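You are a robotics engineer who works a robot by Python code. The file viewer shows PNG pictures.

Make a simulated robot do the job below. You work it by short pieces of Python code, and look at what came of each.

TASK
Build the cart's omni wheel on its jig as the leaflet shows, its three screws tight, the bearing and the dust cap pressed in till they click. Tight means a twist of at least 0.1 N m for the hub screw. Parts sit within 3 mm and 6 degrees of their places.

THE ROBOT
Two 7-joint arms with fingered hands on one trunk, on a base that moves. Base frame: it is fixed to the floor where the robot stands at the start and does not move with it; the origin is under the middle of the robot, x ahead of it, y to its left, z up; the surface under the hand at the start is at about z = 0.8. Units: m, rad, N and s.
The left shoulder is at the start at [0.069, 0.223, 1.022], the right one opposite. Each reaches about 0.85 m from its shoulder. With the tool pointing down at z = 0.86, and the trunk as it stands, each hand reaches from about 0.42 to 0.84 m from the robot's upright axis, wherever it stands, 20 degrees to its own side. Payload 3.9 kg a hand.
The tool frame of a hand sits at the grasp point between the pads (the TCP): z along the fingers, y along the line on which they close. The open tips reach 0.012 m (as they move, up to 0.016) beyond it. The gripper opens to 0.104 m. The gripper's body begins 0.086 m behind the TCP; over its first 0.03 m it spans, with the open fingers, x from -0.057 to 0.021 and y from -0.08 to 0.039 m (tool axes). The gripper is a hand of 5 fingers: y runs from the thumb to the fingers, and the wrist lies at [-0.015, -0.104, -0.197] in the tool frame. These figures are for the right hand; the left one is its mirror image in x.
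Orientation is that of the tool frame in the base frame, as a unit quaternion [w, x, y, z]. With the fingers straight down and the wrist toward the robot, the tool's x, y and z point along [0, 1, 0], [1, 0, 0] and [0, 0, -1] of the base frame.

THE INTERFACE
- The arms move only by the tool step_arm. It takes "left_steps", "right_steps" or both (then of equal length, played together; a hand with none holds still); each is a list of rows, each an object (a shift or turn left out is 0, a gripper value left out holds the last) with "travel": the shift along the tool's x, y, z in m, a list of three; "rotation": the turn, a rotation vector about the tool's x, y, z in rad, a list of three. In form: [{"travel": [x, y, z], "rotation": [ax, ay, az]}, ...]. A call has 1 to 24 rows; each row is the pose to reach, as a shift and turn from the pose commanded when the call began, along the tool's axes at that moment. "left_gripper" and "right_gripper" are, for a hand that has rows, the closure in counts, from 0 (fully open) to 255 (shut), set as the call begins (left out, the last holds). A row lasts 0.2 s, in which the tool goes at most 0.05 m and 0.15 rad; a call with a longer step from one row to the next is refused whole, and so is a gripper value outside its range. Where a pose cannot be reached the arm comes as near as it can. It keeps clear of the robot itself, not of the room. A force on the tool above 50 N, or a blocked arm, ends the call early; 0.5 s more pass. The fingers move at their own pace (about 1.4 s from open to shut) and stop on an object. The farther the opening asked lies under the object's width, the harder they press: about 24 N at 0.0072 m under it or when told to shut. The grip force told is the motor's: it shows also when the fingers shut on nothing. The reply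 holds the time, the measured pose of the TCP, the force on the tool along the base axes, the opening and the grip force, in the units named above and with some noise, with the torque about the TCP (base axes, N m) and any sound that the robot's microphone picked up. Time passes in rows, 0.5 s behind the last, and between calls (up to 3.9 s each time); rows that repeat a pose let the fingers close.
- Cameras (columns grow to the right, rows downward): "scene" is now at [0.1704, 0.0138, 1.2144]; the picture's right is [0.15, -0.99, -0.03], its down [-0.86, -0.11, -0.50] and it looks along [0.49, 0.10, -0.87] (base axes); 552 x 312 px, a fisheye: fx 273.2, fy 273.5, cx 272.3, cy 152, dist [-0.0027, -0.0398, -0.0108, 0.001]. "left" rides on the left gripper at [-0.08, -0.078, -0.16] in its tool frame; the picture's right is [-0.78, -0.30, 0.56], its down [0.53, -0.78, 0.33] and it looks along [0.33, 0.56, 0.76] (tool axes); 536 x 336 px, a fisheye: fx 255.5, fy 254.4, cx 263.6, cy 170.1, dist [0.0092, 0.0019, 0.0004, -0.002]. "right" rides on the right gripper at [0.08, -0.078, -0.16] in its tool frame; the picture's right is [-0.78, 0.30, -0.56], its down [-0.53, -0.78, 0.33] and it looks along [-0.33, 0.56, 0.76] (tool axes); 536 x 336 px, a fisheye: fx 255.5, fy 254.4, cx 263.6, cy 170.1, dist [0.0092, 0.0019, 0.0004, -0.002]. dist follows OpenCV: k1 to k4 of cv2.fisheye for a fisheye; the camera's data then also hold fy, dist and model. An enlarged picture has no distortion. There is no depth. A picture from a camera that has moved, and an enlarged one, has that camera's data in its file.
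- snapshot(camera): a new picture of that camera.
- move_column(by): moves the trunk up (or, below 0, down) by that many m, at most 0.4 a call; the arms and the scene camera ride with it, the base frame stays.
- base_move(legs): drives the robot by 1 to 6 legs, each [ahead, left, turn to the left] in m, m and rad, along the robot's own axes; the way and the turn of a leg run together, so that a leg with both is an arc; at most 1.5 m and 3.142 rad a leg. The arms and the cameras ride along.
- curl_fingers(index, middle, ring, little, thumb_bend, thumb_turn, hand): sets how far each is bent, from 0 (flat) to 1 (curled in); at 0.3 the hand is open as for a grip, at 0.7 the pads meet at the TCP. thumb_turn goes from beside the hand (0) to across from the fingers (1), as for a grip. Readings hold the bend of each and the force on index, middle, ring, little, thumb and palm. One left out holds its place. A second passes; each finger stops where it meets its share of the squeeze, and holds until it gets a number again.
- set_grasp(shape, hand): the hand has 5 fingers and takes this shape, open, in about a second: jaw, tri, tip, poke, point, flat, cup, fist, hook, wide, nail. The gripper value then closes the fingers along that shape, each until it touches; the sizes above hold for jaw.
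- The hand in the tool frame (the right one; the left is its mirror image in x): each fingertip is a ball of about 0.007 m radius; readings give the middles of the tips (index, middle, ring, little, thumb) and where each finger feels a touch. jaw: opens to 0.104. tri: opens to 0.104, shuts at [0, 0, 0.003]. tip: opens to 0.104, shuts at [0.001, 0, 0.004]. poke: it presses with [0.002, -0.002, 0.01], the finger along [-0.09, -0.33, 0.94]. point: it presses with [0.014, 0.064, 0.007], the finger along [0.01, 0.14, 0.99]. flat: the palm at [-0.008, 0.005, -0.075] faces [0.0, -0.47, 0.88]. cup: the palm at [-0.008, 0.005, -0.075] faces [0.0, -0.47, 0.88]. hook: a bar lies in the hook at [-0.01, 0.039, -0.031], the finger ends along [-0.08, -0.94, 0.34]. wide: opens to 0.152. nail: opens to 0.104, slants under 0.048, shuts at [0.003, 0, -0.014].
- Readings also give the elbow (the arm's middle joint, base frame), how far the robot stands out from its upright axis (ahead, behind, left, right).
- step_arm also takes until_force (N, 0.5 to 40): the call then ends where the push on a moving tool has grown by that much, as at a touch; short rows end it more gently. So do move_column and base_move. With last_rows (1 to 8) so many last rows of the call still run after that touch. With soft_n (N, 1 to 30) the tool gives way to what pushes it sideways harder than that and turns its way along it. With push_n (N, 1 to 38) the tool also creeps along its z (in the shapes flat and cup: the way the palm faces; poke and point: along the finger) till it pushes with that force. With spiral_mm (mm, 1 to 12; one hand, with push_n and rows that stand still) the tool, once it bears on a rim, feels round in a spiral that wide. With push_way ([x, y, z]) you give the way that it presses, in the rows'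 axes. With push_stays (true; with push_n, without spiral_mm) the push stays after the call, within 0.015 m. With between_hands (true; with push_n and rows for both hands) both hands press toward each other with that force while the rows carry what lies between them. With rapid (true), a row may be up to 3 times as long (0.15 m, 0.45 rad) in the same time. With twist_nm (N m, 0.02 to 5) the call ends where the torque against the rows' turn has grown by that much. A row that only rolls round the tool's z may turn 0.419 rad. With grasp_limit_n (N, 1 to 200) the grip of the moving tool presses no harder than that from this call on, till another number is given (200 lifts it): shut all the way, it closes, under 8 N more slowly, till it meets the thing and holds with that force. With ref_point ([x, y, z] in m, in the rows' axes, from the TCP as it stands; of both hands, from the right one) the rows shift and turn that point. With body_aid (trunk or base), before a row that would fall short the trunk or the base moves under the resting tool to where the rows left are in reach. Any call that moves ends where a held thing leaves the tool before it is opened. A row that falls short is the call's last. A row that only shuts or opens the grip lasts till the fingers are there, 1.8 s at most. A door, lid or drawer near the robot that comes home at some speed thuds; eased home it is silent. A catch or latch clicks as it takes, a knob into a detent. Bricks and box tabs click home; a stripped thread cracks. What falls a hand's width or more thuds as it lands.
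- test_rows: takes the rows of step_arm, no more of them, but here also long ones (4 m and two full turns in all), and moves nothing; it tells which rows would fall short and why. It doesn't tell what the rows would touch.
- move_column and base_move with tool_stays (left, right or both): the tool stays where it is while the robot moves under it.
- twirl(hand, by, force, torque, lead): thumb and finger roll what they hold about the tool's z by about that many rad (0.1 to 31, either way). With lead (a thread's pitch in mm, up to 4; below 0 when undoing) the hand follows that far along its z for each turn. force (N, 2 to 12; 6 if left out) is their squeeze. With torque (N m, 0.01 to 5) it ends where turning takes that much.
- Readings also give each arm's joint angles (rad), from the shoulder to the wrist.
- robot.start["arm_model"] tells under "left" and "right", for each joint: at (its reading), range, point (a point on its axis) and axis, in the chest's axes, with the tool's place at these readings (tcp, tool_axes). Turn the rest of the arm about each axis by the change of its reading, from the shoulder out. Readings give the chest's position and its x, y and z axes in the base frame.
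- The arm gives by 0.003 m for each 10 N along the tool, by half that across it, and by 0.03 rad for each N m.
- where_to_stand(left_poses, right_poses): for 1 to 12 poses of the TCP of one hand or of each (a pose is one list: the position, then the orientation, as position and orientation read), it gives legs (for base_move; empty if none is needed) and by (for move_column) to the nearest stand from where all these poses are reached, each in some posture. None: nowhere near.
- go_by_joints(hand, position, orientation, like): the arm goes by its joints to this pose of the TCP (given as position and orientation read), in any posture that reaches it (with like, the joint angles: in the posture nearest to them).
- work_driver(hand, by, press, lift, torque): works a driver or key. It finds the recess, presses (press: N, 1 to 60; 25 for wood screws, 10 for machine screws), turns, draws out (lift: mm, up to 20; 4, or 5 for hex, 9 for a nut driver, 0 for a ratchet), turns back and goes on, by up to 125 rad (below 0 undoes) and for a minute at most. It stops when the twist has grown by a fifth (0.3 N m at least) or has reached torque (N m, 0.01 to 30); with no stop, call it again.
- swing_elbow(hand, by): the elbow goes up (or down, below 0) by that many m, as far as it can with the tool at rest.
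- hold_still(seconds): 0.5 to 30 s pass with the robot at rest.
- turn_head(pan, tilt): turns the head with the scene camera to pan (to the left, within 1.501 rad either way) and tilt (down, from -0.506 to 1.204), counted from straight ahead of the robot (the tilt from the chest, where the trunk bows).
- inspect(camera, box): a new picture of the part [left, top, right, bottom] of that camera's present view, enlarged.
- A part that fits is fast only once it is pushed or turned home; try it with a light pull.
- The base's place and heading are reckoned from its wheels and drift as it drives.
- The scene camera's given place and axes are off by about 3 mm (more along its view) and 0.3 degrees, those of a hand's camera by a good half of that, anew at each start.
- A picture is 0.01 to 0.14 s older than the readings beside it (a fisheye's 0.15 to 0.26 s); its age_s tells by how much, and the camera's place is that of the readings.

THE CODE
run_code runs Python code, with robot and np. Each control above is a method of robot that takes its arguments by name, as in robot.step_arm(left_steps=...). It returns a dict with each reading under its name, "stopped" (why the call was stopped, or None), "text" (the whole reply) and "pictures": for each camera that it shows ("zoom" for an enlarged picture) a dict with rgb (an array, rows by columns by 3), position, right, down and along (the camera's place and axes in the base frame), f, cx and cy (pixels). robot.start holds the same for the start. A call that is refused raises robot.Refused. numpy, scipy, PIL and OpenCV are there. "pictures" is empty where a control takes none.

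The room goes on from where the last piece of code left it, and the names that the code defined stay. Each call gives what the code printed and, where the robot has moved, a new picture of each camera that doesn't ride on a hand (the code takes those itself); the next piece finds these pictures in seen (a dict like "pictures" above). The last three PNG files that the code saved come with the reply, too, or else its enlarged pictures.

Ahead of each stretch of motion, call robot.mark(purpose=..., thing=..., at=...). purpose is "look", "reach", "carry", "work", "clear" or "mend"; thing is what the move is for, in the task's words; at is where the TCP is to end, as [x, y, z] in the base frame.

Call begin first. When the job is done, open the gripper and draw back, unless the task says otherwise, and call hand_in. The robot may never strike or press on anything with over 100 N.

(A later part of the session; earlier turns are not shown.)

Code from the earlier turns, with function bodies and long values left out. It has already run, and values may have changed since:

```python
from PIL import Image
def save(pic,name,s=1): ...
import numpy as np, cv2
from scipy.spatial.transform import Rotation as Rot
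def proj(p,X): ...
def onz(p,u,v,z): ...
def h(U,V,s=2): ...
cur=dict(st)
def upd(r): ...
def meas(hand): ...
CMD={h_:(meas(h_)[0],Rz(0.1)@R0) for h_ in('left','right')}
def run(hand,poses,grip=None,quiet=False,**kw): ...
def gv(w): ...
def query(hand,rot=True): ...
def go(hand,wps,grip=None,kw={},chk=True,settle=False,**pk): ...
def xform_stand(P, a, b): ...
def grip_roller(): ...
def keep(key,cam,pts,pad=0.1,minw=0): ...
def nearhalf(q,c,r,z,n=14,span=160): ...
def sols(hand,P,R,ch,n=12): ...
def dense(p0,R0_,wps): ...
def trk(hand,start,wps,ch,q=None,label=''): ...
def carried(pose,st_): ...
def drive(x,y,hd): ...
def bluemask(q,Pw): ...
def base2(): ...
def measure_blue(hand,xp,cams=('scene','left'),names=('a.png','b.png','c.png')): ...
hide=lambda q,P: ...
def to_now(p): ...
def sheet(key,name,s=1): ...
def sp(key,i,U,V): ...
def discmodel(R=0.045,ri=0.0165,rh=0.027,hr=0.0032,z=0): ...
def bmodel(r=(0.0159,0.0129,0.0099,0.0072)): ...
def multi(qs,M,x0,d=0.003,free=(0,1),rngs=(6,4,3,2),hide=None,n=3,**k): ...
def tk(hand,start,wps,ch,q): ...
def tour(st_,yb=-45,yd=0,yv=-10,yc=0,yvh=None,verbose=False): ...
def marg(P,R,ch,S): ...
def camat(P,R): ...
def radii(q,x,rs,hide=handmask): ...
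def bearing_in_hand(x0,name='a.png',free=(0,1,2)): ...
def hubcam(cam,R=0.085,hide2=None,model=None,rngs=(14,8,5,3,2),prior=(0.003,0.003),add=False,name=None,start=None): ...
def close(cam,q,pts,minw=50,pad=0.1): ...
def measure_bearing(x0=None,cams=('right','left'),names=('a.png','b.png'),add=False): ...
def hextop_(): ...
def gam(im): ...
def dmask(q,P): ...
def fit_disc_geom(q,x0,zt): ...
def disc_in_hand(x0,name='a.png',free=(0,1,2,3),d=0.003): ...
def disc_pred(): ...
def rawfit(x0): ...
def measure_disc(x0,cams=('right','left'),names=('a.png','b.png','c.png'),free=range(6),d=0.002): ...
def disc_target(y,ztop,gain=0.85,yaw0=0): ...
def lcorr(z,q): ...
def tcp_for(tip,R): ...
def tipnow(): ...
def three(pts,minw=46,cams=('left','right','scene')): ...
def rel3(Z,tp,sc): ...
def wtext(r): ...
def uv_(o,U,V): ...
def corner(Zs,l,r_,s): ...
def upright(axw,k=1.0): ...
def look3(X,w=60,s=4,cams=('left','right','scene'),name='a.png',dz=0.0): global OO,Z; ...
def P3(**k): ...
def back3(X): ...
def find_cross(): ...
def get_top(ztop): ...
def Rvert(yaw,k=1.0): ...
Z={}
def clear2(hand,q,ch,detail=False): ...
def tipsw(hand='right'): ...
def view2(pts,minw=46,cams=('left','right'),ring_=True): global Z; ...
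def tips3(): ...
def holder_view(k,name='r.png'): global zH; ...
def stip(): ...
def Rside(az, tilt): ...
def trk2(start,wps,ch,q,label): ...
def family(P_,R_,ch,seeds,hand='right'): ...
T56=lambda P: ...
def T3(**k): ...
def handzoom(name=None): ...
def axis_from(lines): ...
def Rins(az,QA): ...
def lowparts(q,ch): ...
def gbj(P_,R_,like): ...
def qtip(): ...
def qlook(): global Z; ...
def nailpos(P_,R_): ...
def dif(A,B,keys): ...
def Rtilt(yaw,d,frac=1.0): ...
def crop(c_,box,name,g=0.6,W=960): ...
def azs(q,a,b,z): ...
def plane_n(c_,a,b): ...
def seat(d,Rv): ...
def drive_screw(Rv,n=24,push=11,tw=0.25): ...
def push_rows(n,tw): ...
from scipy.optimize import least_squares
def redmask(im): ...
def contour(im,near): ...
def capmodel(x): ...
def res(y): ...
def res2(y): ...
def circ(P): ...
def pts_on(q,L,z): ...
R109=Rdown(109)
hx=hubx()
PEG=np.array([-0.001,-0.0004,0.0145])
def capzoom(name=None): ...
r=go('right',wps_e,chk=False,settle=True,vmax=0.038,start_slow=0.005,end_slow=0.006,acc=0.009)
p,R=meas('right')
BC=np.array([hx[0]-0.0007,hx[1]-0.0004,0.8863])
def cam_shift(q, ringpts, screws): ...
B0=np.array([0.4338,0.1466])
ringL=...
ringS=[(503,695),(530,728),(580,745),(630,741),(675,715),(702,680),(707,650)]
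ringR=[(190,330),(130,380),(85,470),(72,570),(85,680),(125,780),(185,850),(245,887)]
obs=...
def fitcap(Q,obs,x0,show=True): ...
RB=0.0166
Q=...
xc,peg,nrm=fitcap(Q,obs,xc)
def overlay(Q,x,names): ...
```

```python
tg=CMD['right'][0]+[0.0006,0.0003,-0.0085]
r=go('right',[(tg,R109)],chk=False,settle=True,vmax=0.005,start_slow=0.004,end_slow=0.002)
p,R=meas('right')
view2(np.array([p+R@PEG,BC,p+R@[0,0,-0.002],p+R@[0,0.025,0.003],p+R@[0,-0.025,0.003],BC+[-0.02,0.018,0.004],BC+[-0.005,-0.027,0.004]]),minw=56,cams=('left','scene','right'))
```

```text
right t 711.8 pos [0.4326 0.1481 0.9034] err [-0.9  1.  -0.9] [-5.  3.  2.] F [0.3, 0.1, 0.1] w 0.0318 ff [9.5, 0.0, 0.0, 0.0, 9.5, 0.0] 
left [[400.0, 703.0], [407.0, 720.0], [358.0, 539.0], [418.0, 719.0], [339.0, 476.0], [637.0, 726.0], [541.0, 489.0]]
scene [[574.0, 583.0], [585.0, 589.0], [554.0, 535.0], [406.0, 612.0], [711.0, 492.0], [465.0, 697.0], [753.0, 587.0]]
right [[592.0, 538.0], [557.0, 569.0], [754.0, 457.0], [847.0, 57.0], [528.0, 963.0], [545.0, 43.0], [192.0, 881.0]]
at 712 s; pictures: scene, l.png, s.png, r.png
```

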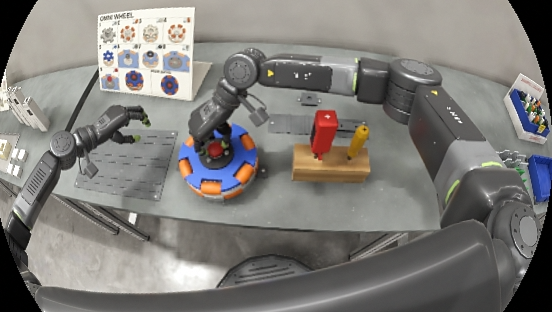

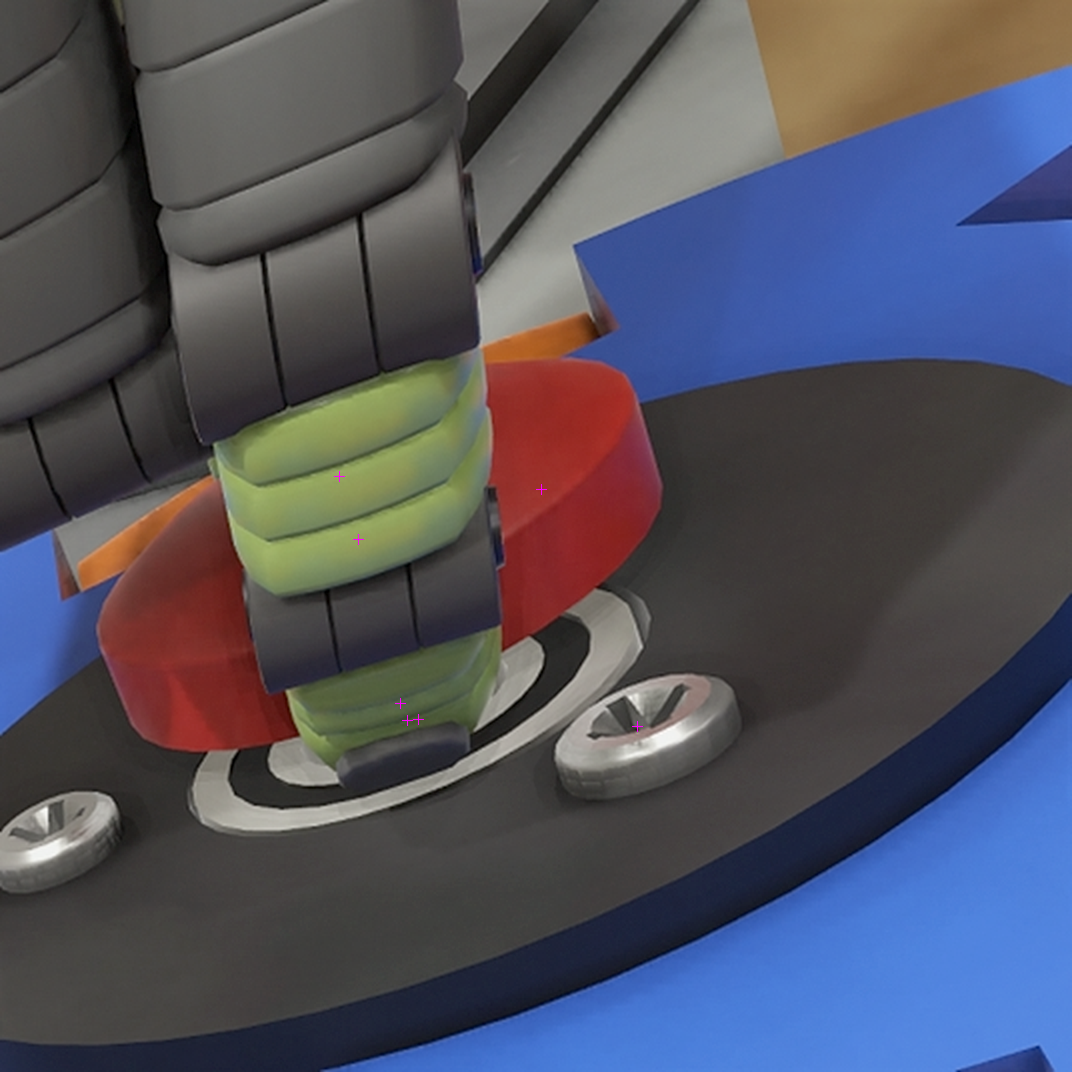

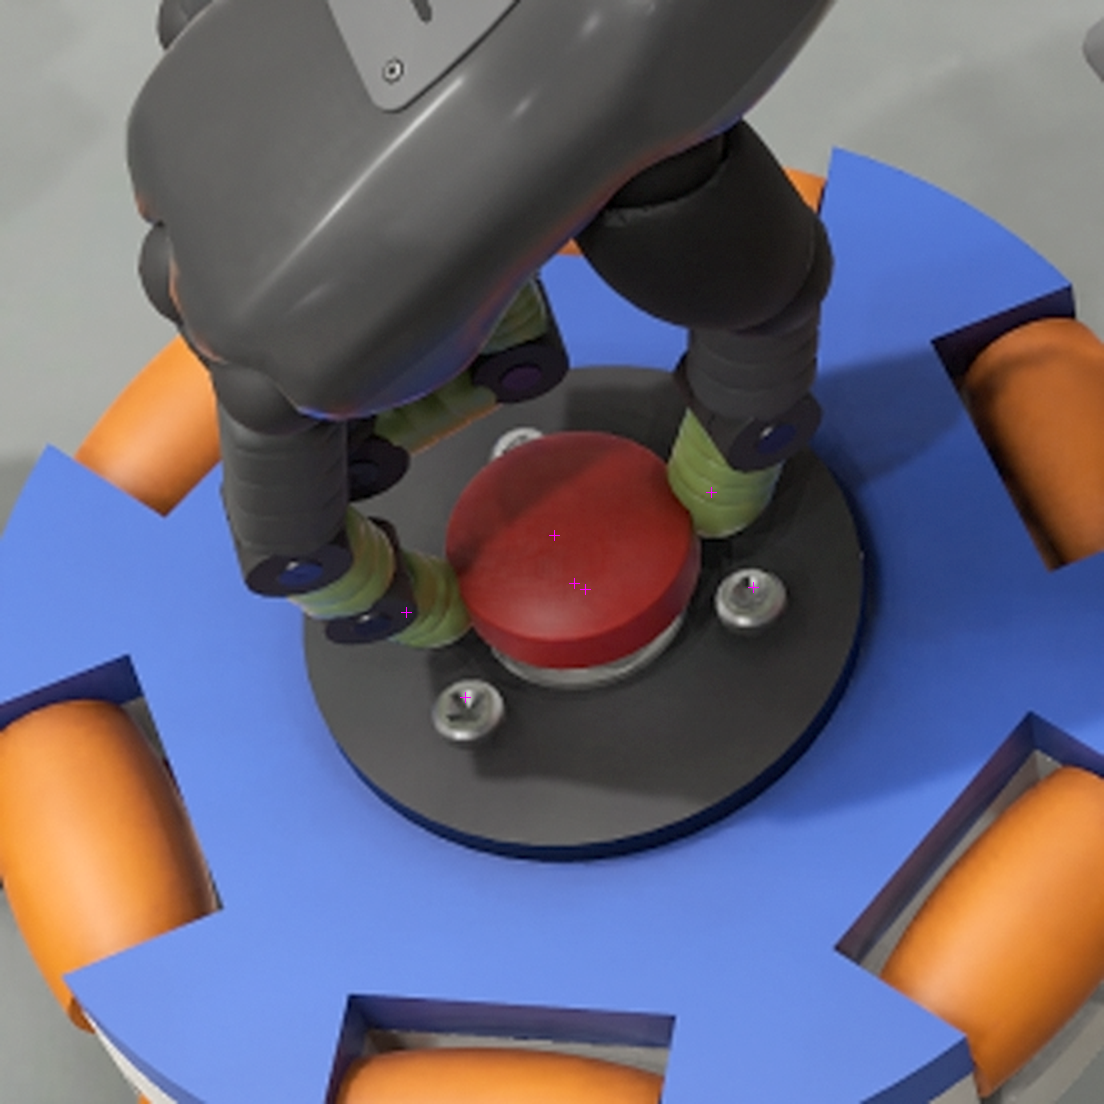

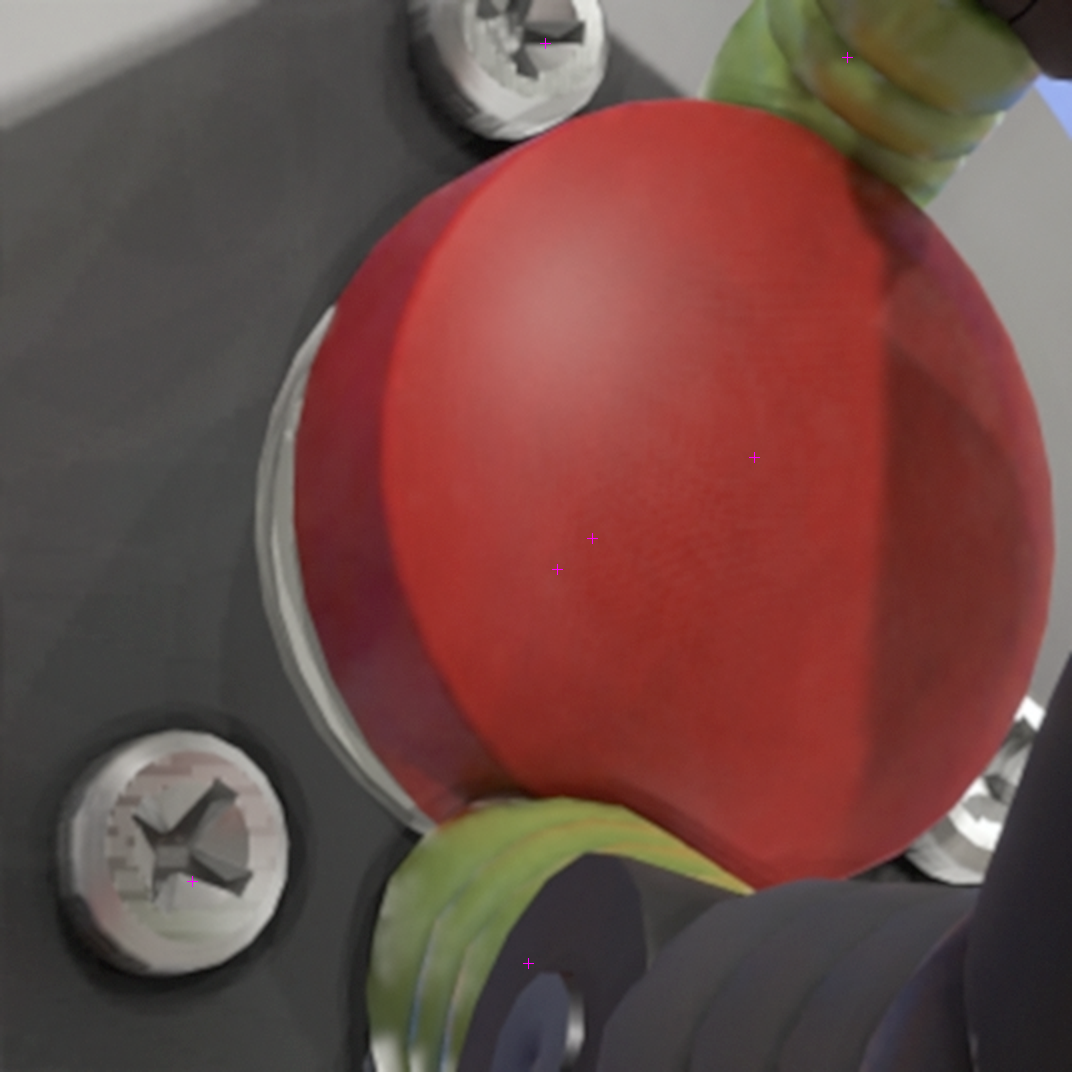

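```python
ringL=[(188,795),(205,822),(260,835),(340,823),(420,797),(500,762),(560,728),(625,678),(650,630),(635,598)]
ringS=[(492,652),(520,674),(565,686),(615,680),(660,654),(686,620)]
ringR=[(333,305),(290,365),(262,450),(256,540),(275,640),(315,725),(370,790),(425,833)]
Q={'left':cam_shift(Z['left'],ringL,{0:(640,713),1:(48,822)}),'scene':cam_shift(Z['scene'],ringS,{0:(467,706),2:(750,594)}),'right':cam_shift(Z['right'],ringR,{0:(528,15),2:(195,845)})}
obs={'right':([(383,440),(392,560),(430,670),(500,768),(850,878),(930,828),(1010,730),(1050,600),(1053,510),(1020,370),(960,258),(880,172),(780,116),(680,99),(580,116),(490,173),(425,268),(395,348)],[(293,510),(305,620),(350,725),(430,817),(306,388),(346,290),(420,205)]),
'scene':([(446,548),(458,592),(492,626),(552,640),(622,628),(677,580),(695,532),(682,478),(642,444),(582,432),(512,450),(463,497)],[(492,647),(532,666),(582,667),(642,648),(686,607),(700,565)]),
'left':([(98,632),(120,661),(180,665),(250,652),(505,530),(580,478),(625,425),(636,395),(610,367)],[(140,738),(190,751),(255,747),(298,737),(505,650),(580,602),(640,545),(662,495)])}
def fitcap0(Q,obs,x0):
    th=np.linspace(0,2*np.pi,720,endpoint=False)
    def res(x):
        out=[]
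        for c_,(top,bot) in obs.items():
            for L,dz in ((top,0),(bot,-0.0095)):
                P=x[:3]+np.c_[0.0191*np.cos(th),0.0191*np.sin(th),np.full(len(th),dz)]; uv=proj(Q[c_],P)
                sc=np.linalg.norm(x[:3]-Q[c_]['position'])/Q[c_]['f']*1000
                for u in L:
                    u=np.array(h(*u)); k=np.argmin(((uv-u)**2).sum(1)); t=uv[(k+1)%len(th)]-uv[k-1]; t/=np.linalg.norm(t); out.append((t[0]*(u-uv[k])[1]-t[1]*(u-uv[k])[0])*sc)
        return np.array(out)
    s=least_squares(res,x0,x_scale=0.001); print(list(obs),'top-bore',np.round((s.x-np.r_[B0,0.886])*1000,1),'rms',np.round(np.sqrt((s.fun**2).mean()),2)); return s.x
x0=np.r_[B0,0.904]
xx=fitcap0(Q,obs,x0)
for ks in (('left','right'),('left','scene'),('right',)): fitcap0(Q,{k:obs[k] for k in ks},x0)
```

```text
shift [-0.78  2.02 16.48] rms 0.49
shift [ 1.08 -0.12 16.59] rms 0.22
shift [ 1.11 -0.91 16.56] rms 0.19
['right', 'scene', 'left'] top-bore [-0.1 -1.2 19.7] rms 0.33
['left', 'right'] top-bore [-0.  -1.3 19.7] rms 0.29
['left', 'scene'] top-bore [-0.2 -1.1 19.8] rms 0.34
['right'] top-bore [ 0.7  0.2 17.1] rms 0.11
at 712 s; pictures: none, as the robot has not moved
```

```python
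c=CMD['right'][0].copy(); dx=np.array([0.0001,0.0009,0])
ps=[(c+dx+[0,0,-0.001],R109)]+[(c+dx+[0,0,-0.001-0.001*k],R109) for k in range(1,8)]
r=run('right',ps,until_force=2.5)
print(r['stopped'],r['right_ft_force'],r['right_finger forces'],r['right_touch'],r.get('heard'))
CMD['right']=(query('right')[0],R109); print(CMD['right'][0]-c)
p,R=meas('right')
view2(np.array([p+R@PEG,BC,p+R@[0,0,-0.002],p+R@[0,0.025,0.003],p+R@[0,-0.025,0.003],BC+[-0.02,0.018,0.004],BC+[-0.005,-0.027,0.004]]),minw=56,cams=('left','scene','right'))
```

```text
right t 713.9 pos [0.4342 0.1489 0.8984] err [0.6 0.9 2.1] [-2.  2.  2.] F [0.4, -0.3, 3.8] w 0.0266 ff [7.4, 0.0, 0.0, 0.0, 7.2, 0.1] 
None [0.4, -0.3, 3.8] [7.4, 0.0, 0.0, 0.0, 7.2, 0.1] [[-0.0003, 0.0173, 0.004], None, None, None, [-0.0006, -0.02, 0.0034]] None
[-0.0002  0.0009 -0.008 ]
left [[400.0, 721.0], [416.0, 680.0], [358.0, 560.0], [417.0, 743.0], [340.0, 493.0], [648.0, 687.0], [550.0, 446.0]]
scene [[575.0, 590.0], [585.0, 588.0], [555.0, 542.0], [408.0, 618.0], [711.0, 500.0], [465.0, 696.0], [753.0, 585.0]]
right [[590.0, 554.0], [574.0, 556.0], [751.0, 474.0], [843.0, 76.0], [526.0, 977.0], [561.0, 22.0], [205.0, 869.0]]
at 717 s; pictures: scene, l.png, s.png, r.png
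```

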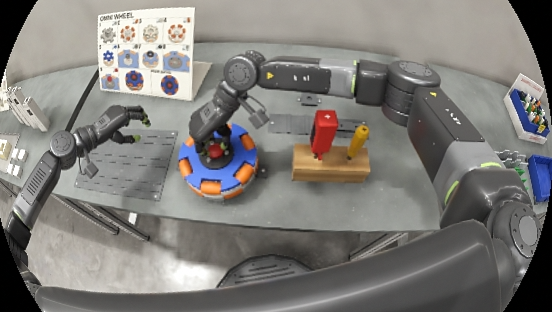

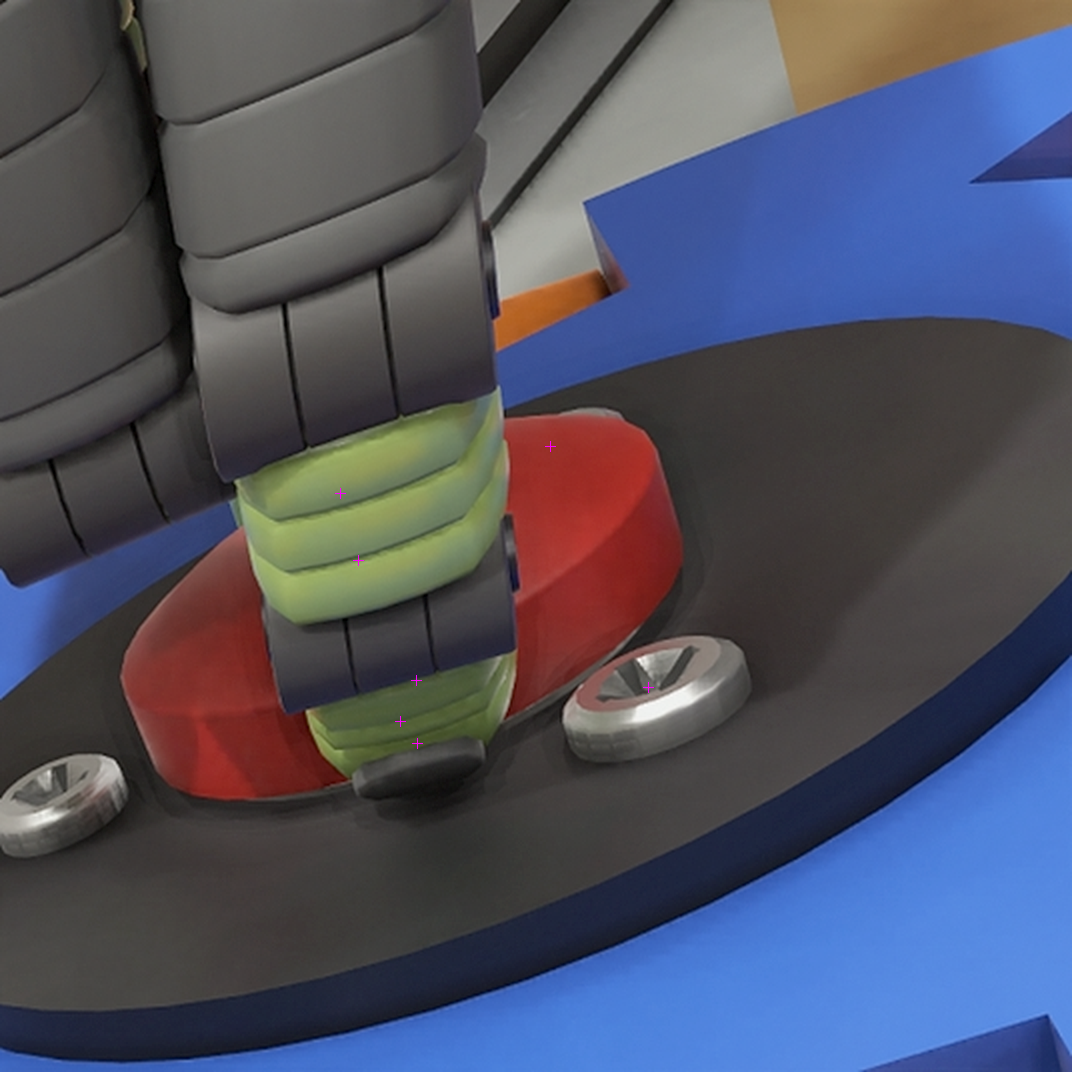

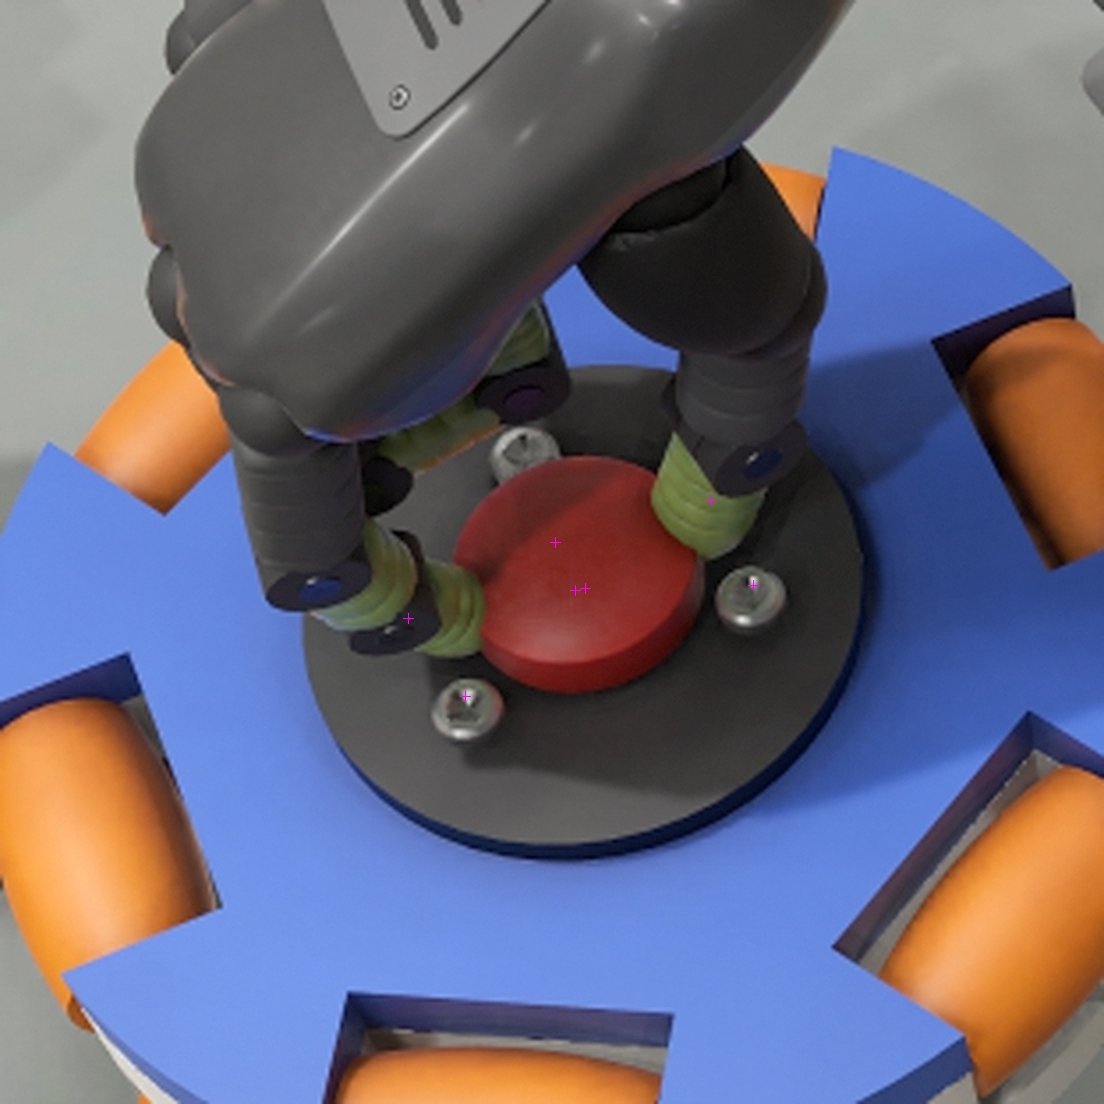

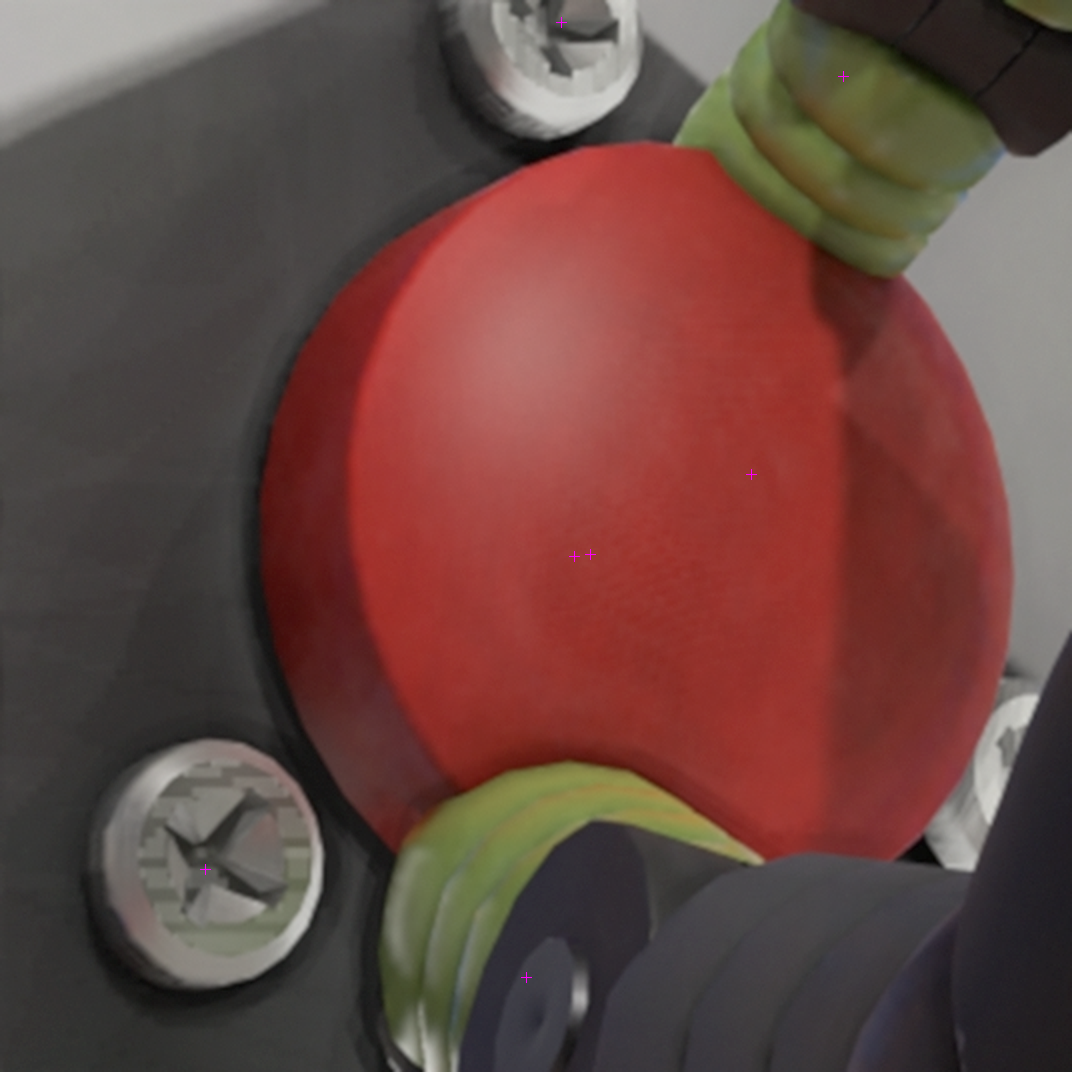

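```python
def cam_shift2(q,screws):
    SC={0:np.array([0.4136,0.1644]),1:np.array([0.4591,0.1555]),2:np.array([0.4287,0.1199])}
    d=np.mean([SC[k]-np.array(onz(q,*h(*uv),0.8906)).ravel()[:2] for k,uv in screws.items()],0); print('shift',np.round(d*1000,2))
    q=dict(q); q['position']=np.array(q['position'])+[d[0],d[1],0]; return q
Q={'left':cam_shift2(Z['left'],{0:(649,674),1:(55,785)}),'scene':cam_shift2(Z['scene'],{0:(467,704),2:(750,592),1:(525,448)}),'right':cam_shift2(Z['right'],{0:(560,15),2:(226,858)})}
obs={'right':([(349,490),(358,590),(392,690),(450,778),(890,860),(960,785),(1005,670),(1013,560),(990,420),(930,305),(640,141),(540,160),(460,215),(400,295),(362,385)],[(260,530),(272,640),(312,745),(390,850),(275,415),(315,320),(390,242)]),
'scene':([(455,560),(495,643),(540,661),(590,661),(650,640),(690,595),(699,555),(640,464),(590,457),(520,470),(475,515)],[(500,672),(540,688),(590,691),(650,672),(692,632),(705,590)]),
'left':([(122,680),(142,710),(200,715),(272,703),(520,588),(595,535),(645,478),(657,450),(635,424)],[(162,786),(210,799),(280,796),(340,783),(510,716),(590,668),(655,608),(682,555)])}
xx=fitcap0(Q,obs,x0)
for ks in (('left','right'),('left','scene')): fitcap0(Q,{k:obs[k] for k in ks},x0)
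wtext(cur)
```

```text
shift [-0.52  0.85]
shift [ 0.94 -0.05]
shift [-0.34 -0.54]
['right', 'scene', 'left'] top-bore [ 0.5 -0.6 11.8] rms 0.48
['left', 'right'] top-bore [ 0.7 -0.5 11.9] rms 0.35
['left', 'scene'] top-bore [ 0.6 -0.8 11.7] rms 0.58
stopped: None
clock: 713.9
right_position: [0.4342, 0.1489, 0.8984]
right_orientation: [-0.001, -0.166, 0.986, -0.001]
right_ft_force: [0.4, -0.3, 3.8]
right_torque: [0.03, 0.05, 0.01]
right_grip_width: 0.0266
right_finger_force: 10.0
right_bend: [0.61, 1.0, 1.0, 1.0, 0.59, 1.0]
right_finger forces: [7.4, 0.0, 0.0, 0.0, 7.2, 0.1]
right_fingertips: [[0.0004, 0.0183, 0.0041], [-0.0083, -0.0021, -0.058], [-0.0252, -0.0041, -0.0648], [-0.0367, -0.0051, -0.0711], [0.0017, -0.023, 0.0033]]
right_touch: [[-0.0003, 0.0173, 0.004], -, -, -, [-0.0006, -0.02, 0.0034]]
right_joint angles: [1.204, 0.302, -1.539, 1.415, -1.426, 0.972, 2.271]
right joints allow a turn about the tool's z of: [0.349, -5.934]
at 717 s; pictures: none, as the robot has not moved
```

```python
c=CMD['right'][0].copy()
robot.mark(purpose='work',thing='dust cap',at=[float(B0[0]),float(B0[1]),0.910])
r=upd(robot.step_arm(right_steps=[{'travel':[0,0,-0.001]}],right_gripper=gv(0.048),grasp_limit_n=200)); CMD['right']=(c+[0,0,0.001],R109)
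print(r['right_grip_width'],r['right_finger forces'],r.get('heard'))
p,R=meas('right'); off=CMD['right'][0]-p; off[2]=0
up=np.array([B0[0],B0[1],0.918])-R109@np.array([0.001,-0.0005,0])+off*0.5
r=go('right',[(c+[0,0,0.012],R109,0.004),(up,R109)],chk=False,vmax=0.01,start_slow=0.006,end_slow=0.006)
view2(np.array([BC,BC+[0,0,0.03],BC+[-0.02,0.018,0.004],BC+[0.025,0.01,0.004]]),minw=56,cams=('left',))
r=upd(robot.step_arm(right_steps=[{}],right_gripper=255)); print(r['right_grip_width'],r['right_finger forces'],r['right_fingertips'],r['right_ft_force'],r['right_position'])
view2(np.array([BC,BC+[0,0,0.03],BC+[-0.02,0.018,0.004],BC+[0.025,0.01,0.004]]),minw=56,cams=('left','scene'))
```

```text
0.037 [0.0, 0.0, 0.0, 0.1, 0.1, 0.0] None
right t 719.4 pos [0.4335 0.1477 0.9181] err [-1.3  0.2  0.1] [-5.  3.  2.] F [-0.2, -0.5, 0.2] w 0.0483 ff [0.1, 0.0, 0.0, 0.1, 0.1, 0.0] 
left [[538.0, 718.0], [430.0, 407.0], [780.0, 725.0], [164.0, 841.0]]
0.0 [0.0, 0.0, 0.0, 0.0, 0.0, 0.0] [[0.0014, 0.0061, 0.0039], [-0.0096, -0.0028, -0.047], [-0.026, -0.0076, -0.0563], [-0.036, -0.0078, -0.0629], [0.0, -0.0055, 0.003]] [0.3, 0.1, 0.3] [0.4333, 0.1477, 0.9182]
left [[537.0, 719.0], [429.0, 408.0], [780.0, 726.0], [164.0, 841.0]]
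scene [[633.0, 604.0], [598.0, 504.0], [513.0, 713.0], [564.0, 464.0]]
at 722 s; pictures: scene, l.png, s.png
```

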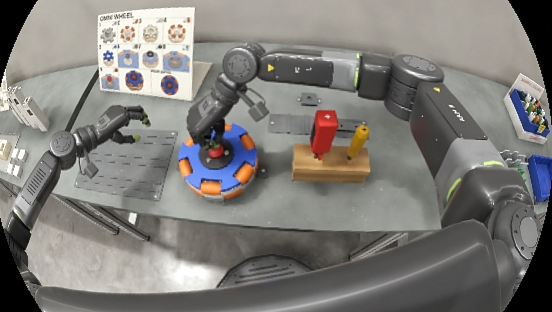

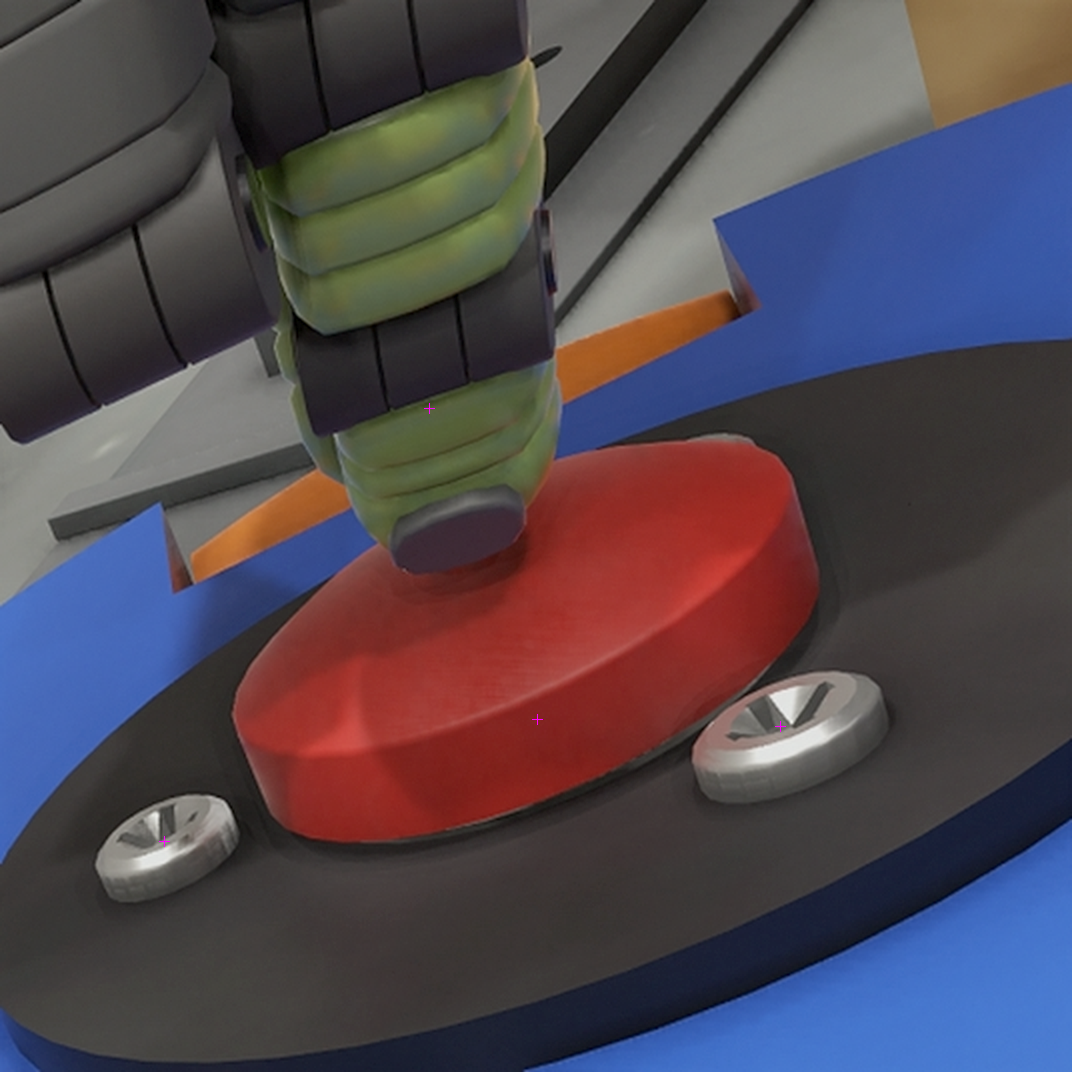

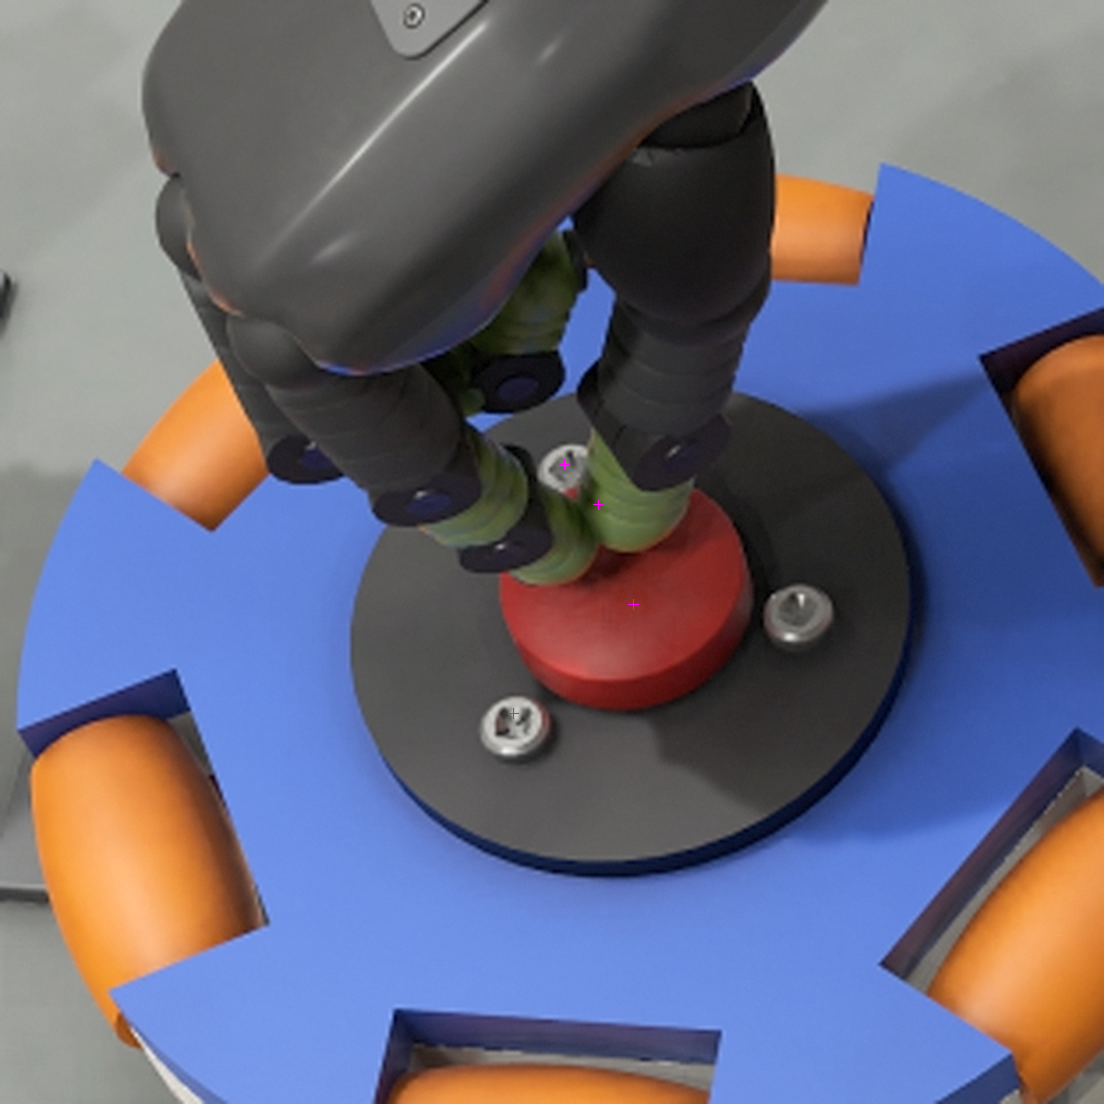

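```python
pts=np.array([[B0[0],B0[1],0.886],[B0[0],B0[1],0.901],[B0[0],B0[1],0.907]])
view2(pts,minw=60)
```

```text
left [[518.0, 705.0], [470.0, 565.0], [449.0, 507.0]]
right [[425.0, 535.0], [564.0, 485.0], [624.0, 463.0]]
at 722 s; pictures: l.png, r.png
```

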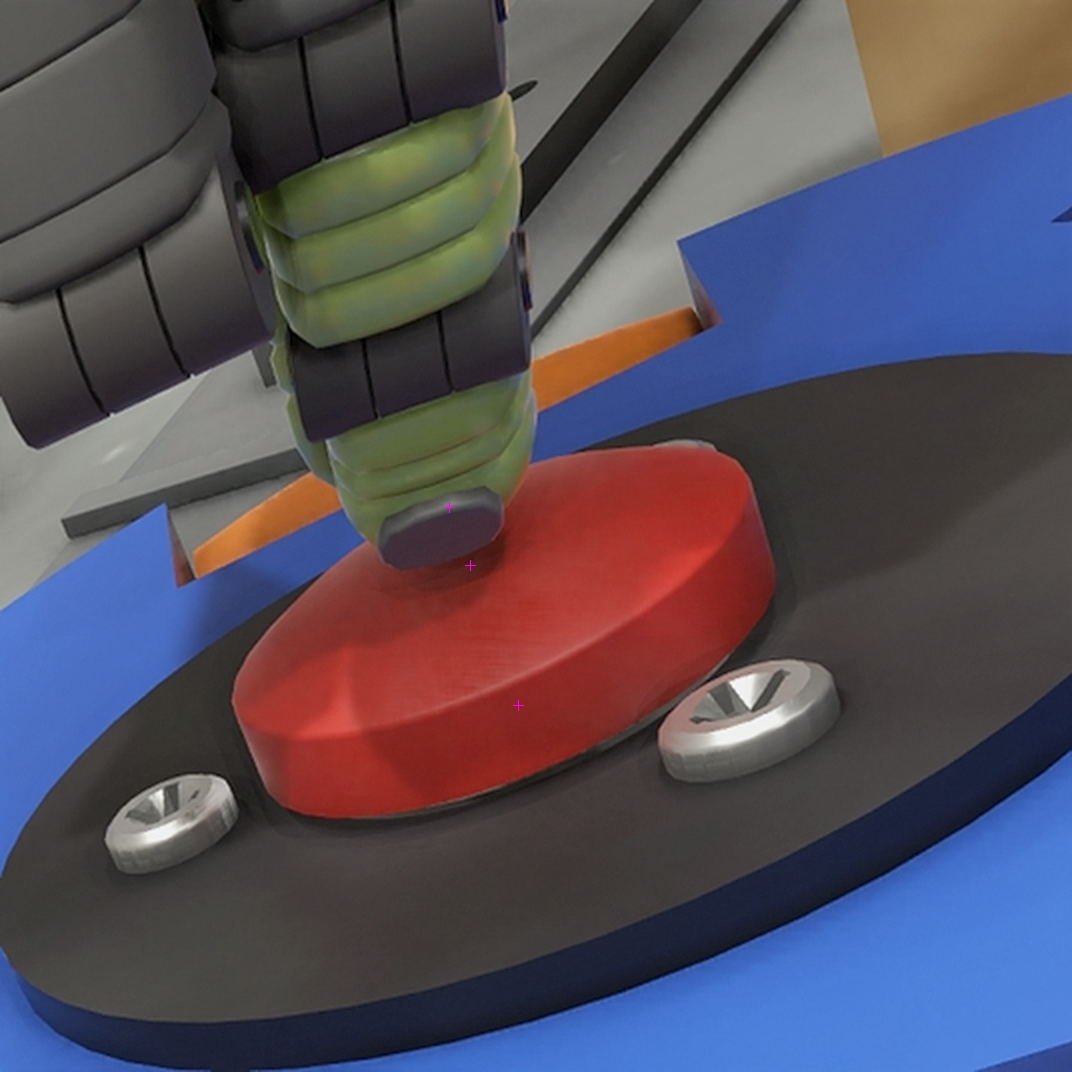

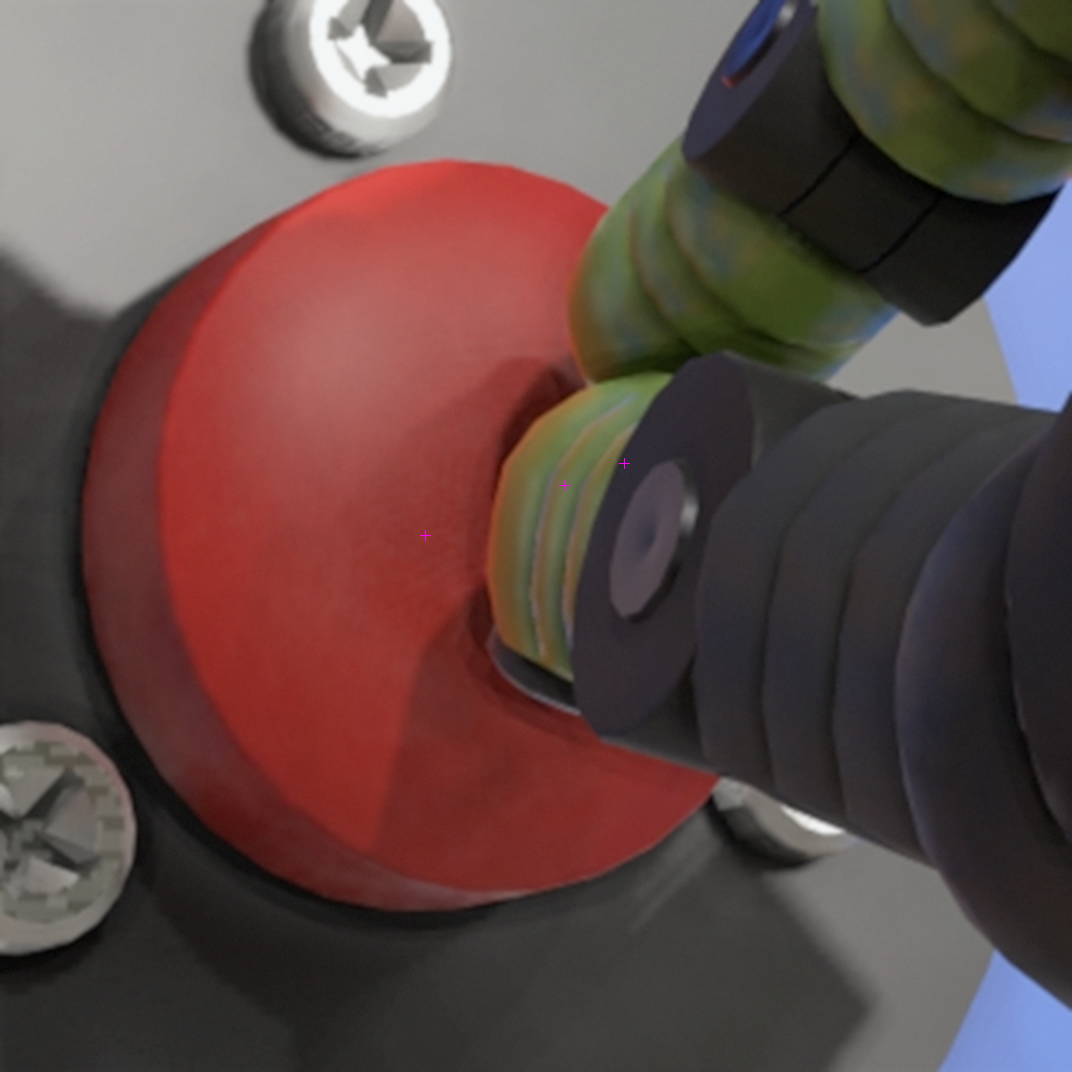

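```python
robot.mark(purpose="work",thing="dust cap",at=[0.4338,0.1466,0.909])
p0,R0=CMD['right']
dz=np.r_[0.002,0.004,0.0055,np.arange(0.0068,0.0201,0.0012)]
ps=[(p0-[0,0,d],R0) for d in dz]
r=run('right',ps,until_force=25)
wtext(r); print(r.get('heard'))
view2(pts,minw=60)
```

```text
right t 725.1 pos [0.4346 0.1479 0.9114] err [-0.2  0.4 13.4] [ 5. -5. -2.] F [0.4, -3.3, 24.2] w 0.0 ff [0.0, 0.1, 0.1, 0.0, 0.0, 0.0] 
    ['heard: snap']
stopped: None
clock: 725.1
right_position: [0.4346, 0.1479, 0.9114]
right_orientation: [0.003, -0.164, 0.987, 0.002]
right_ft_force: [0.4, -3.3, 24.2]
right_torque: [-0.15, 0.0, -0.01]
right_grip_width: 0.0
right_finger_force: 23.6
right_bend: [0.7, 1.0, 1.0, 1.0, 0.7, 1.0]
right_finger forces: [0.0, 0.1, 0.1, 0.0, 0.0, 0.0]
right_fingertips: [[0.0021, 0.0044, 0.0037], [-0.0085, -0.0022, -0.0588], [-0.0251, -0.0039, -0.0654], [-0.0367, -0.0066, -0.0702], [-0.0034, -0.0032, 0.0016]]
right_joint angles: [1.223, 0.309, -1.529, 1.429, -1.417, 0.983, 2.283]
right joints allow a turn about the tool's z of: [0.349, -5.934]
heard: snap
snap
left [[540.0, 697.0], [490.0, 557.0], [469.0, 498.0]]
right [[420.0, 538.0], [565.0, 485.0], [627.0, 462.0]]
at 725 s; pictures: scene, l.png, r.png
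```

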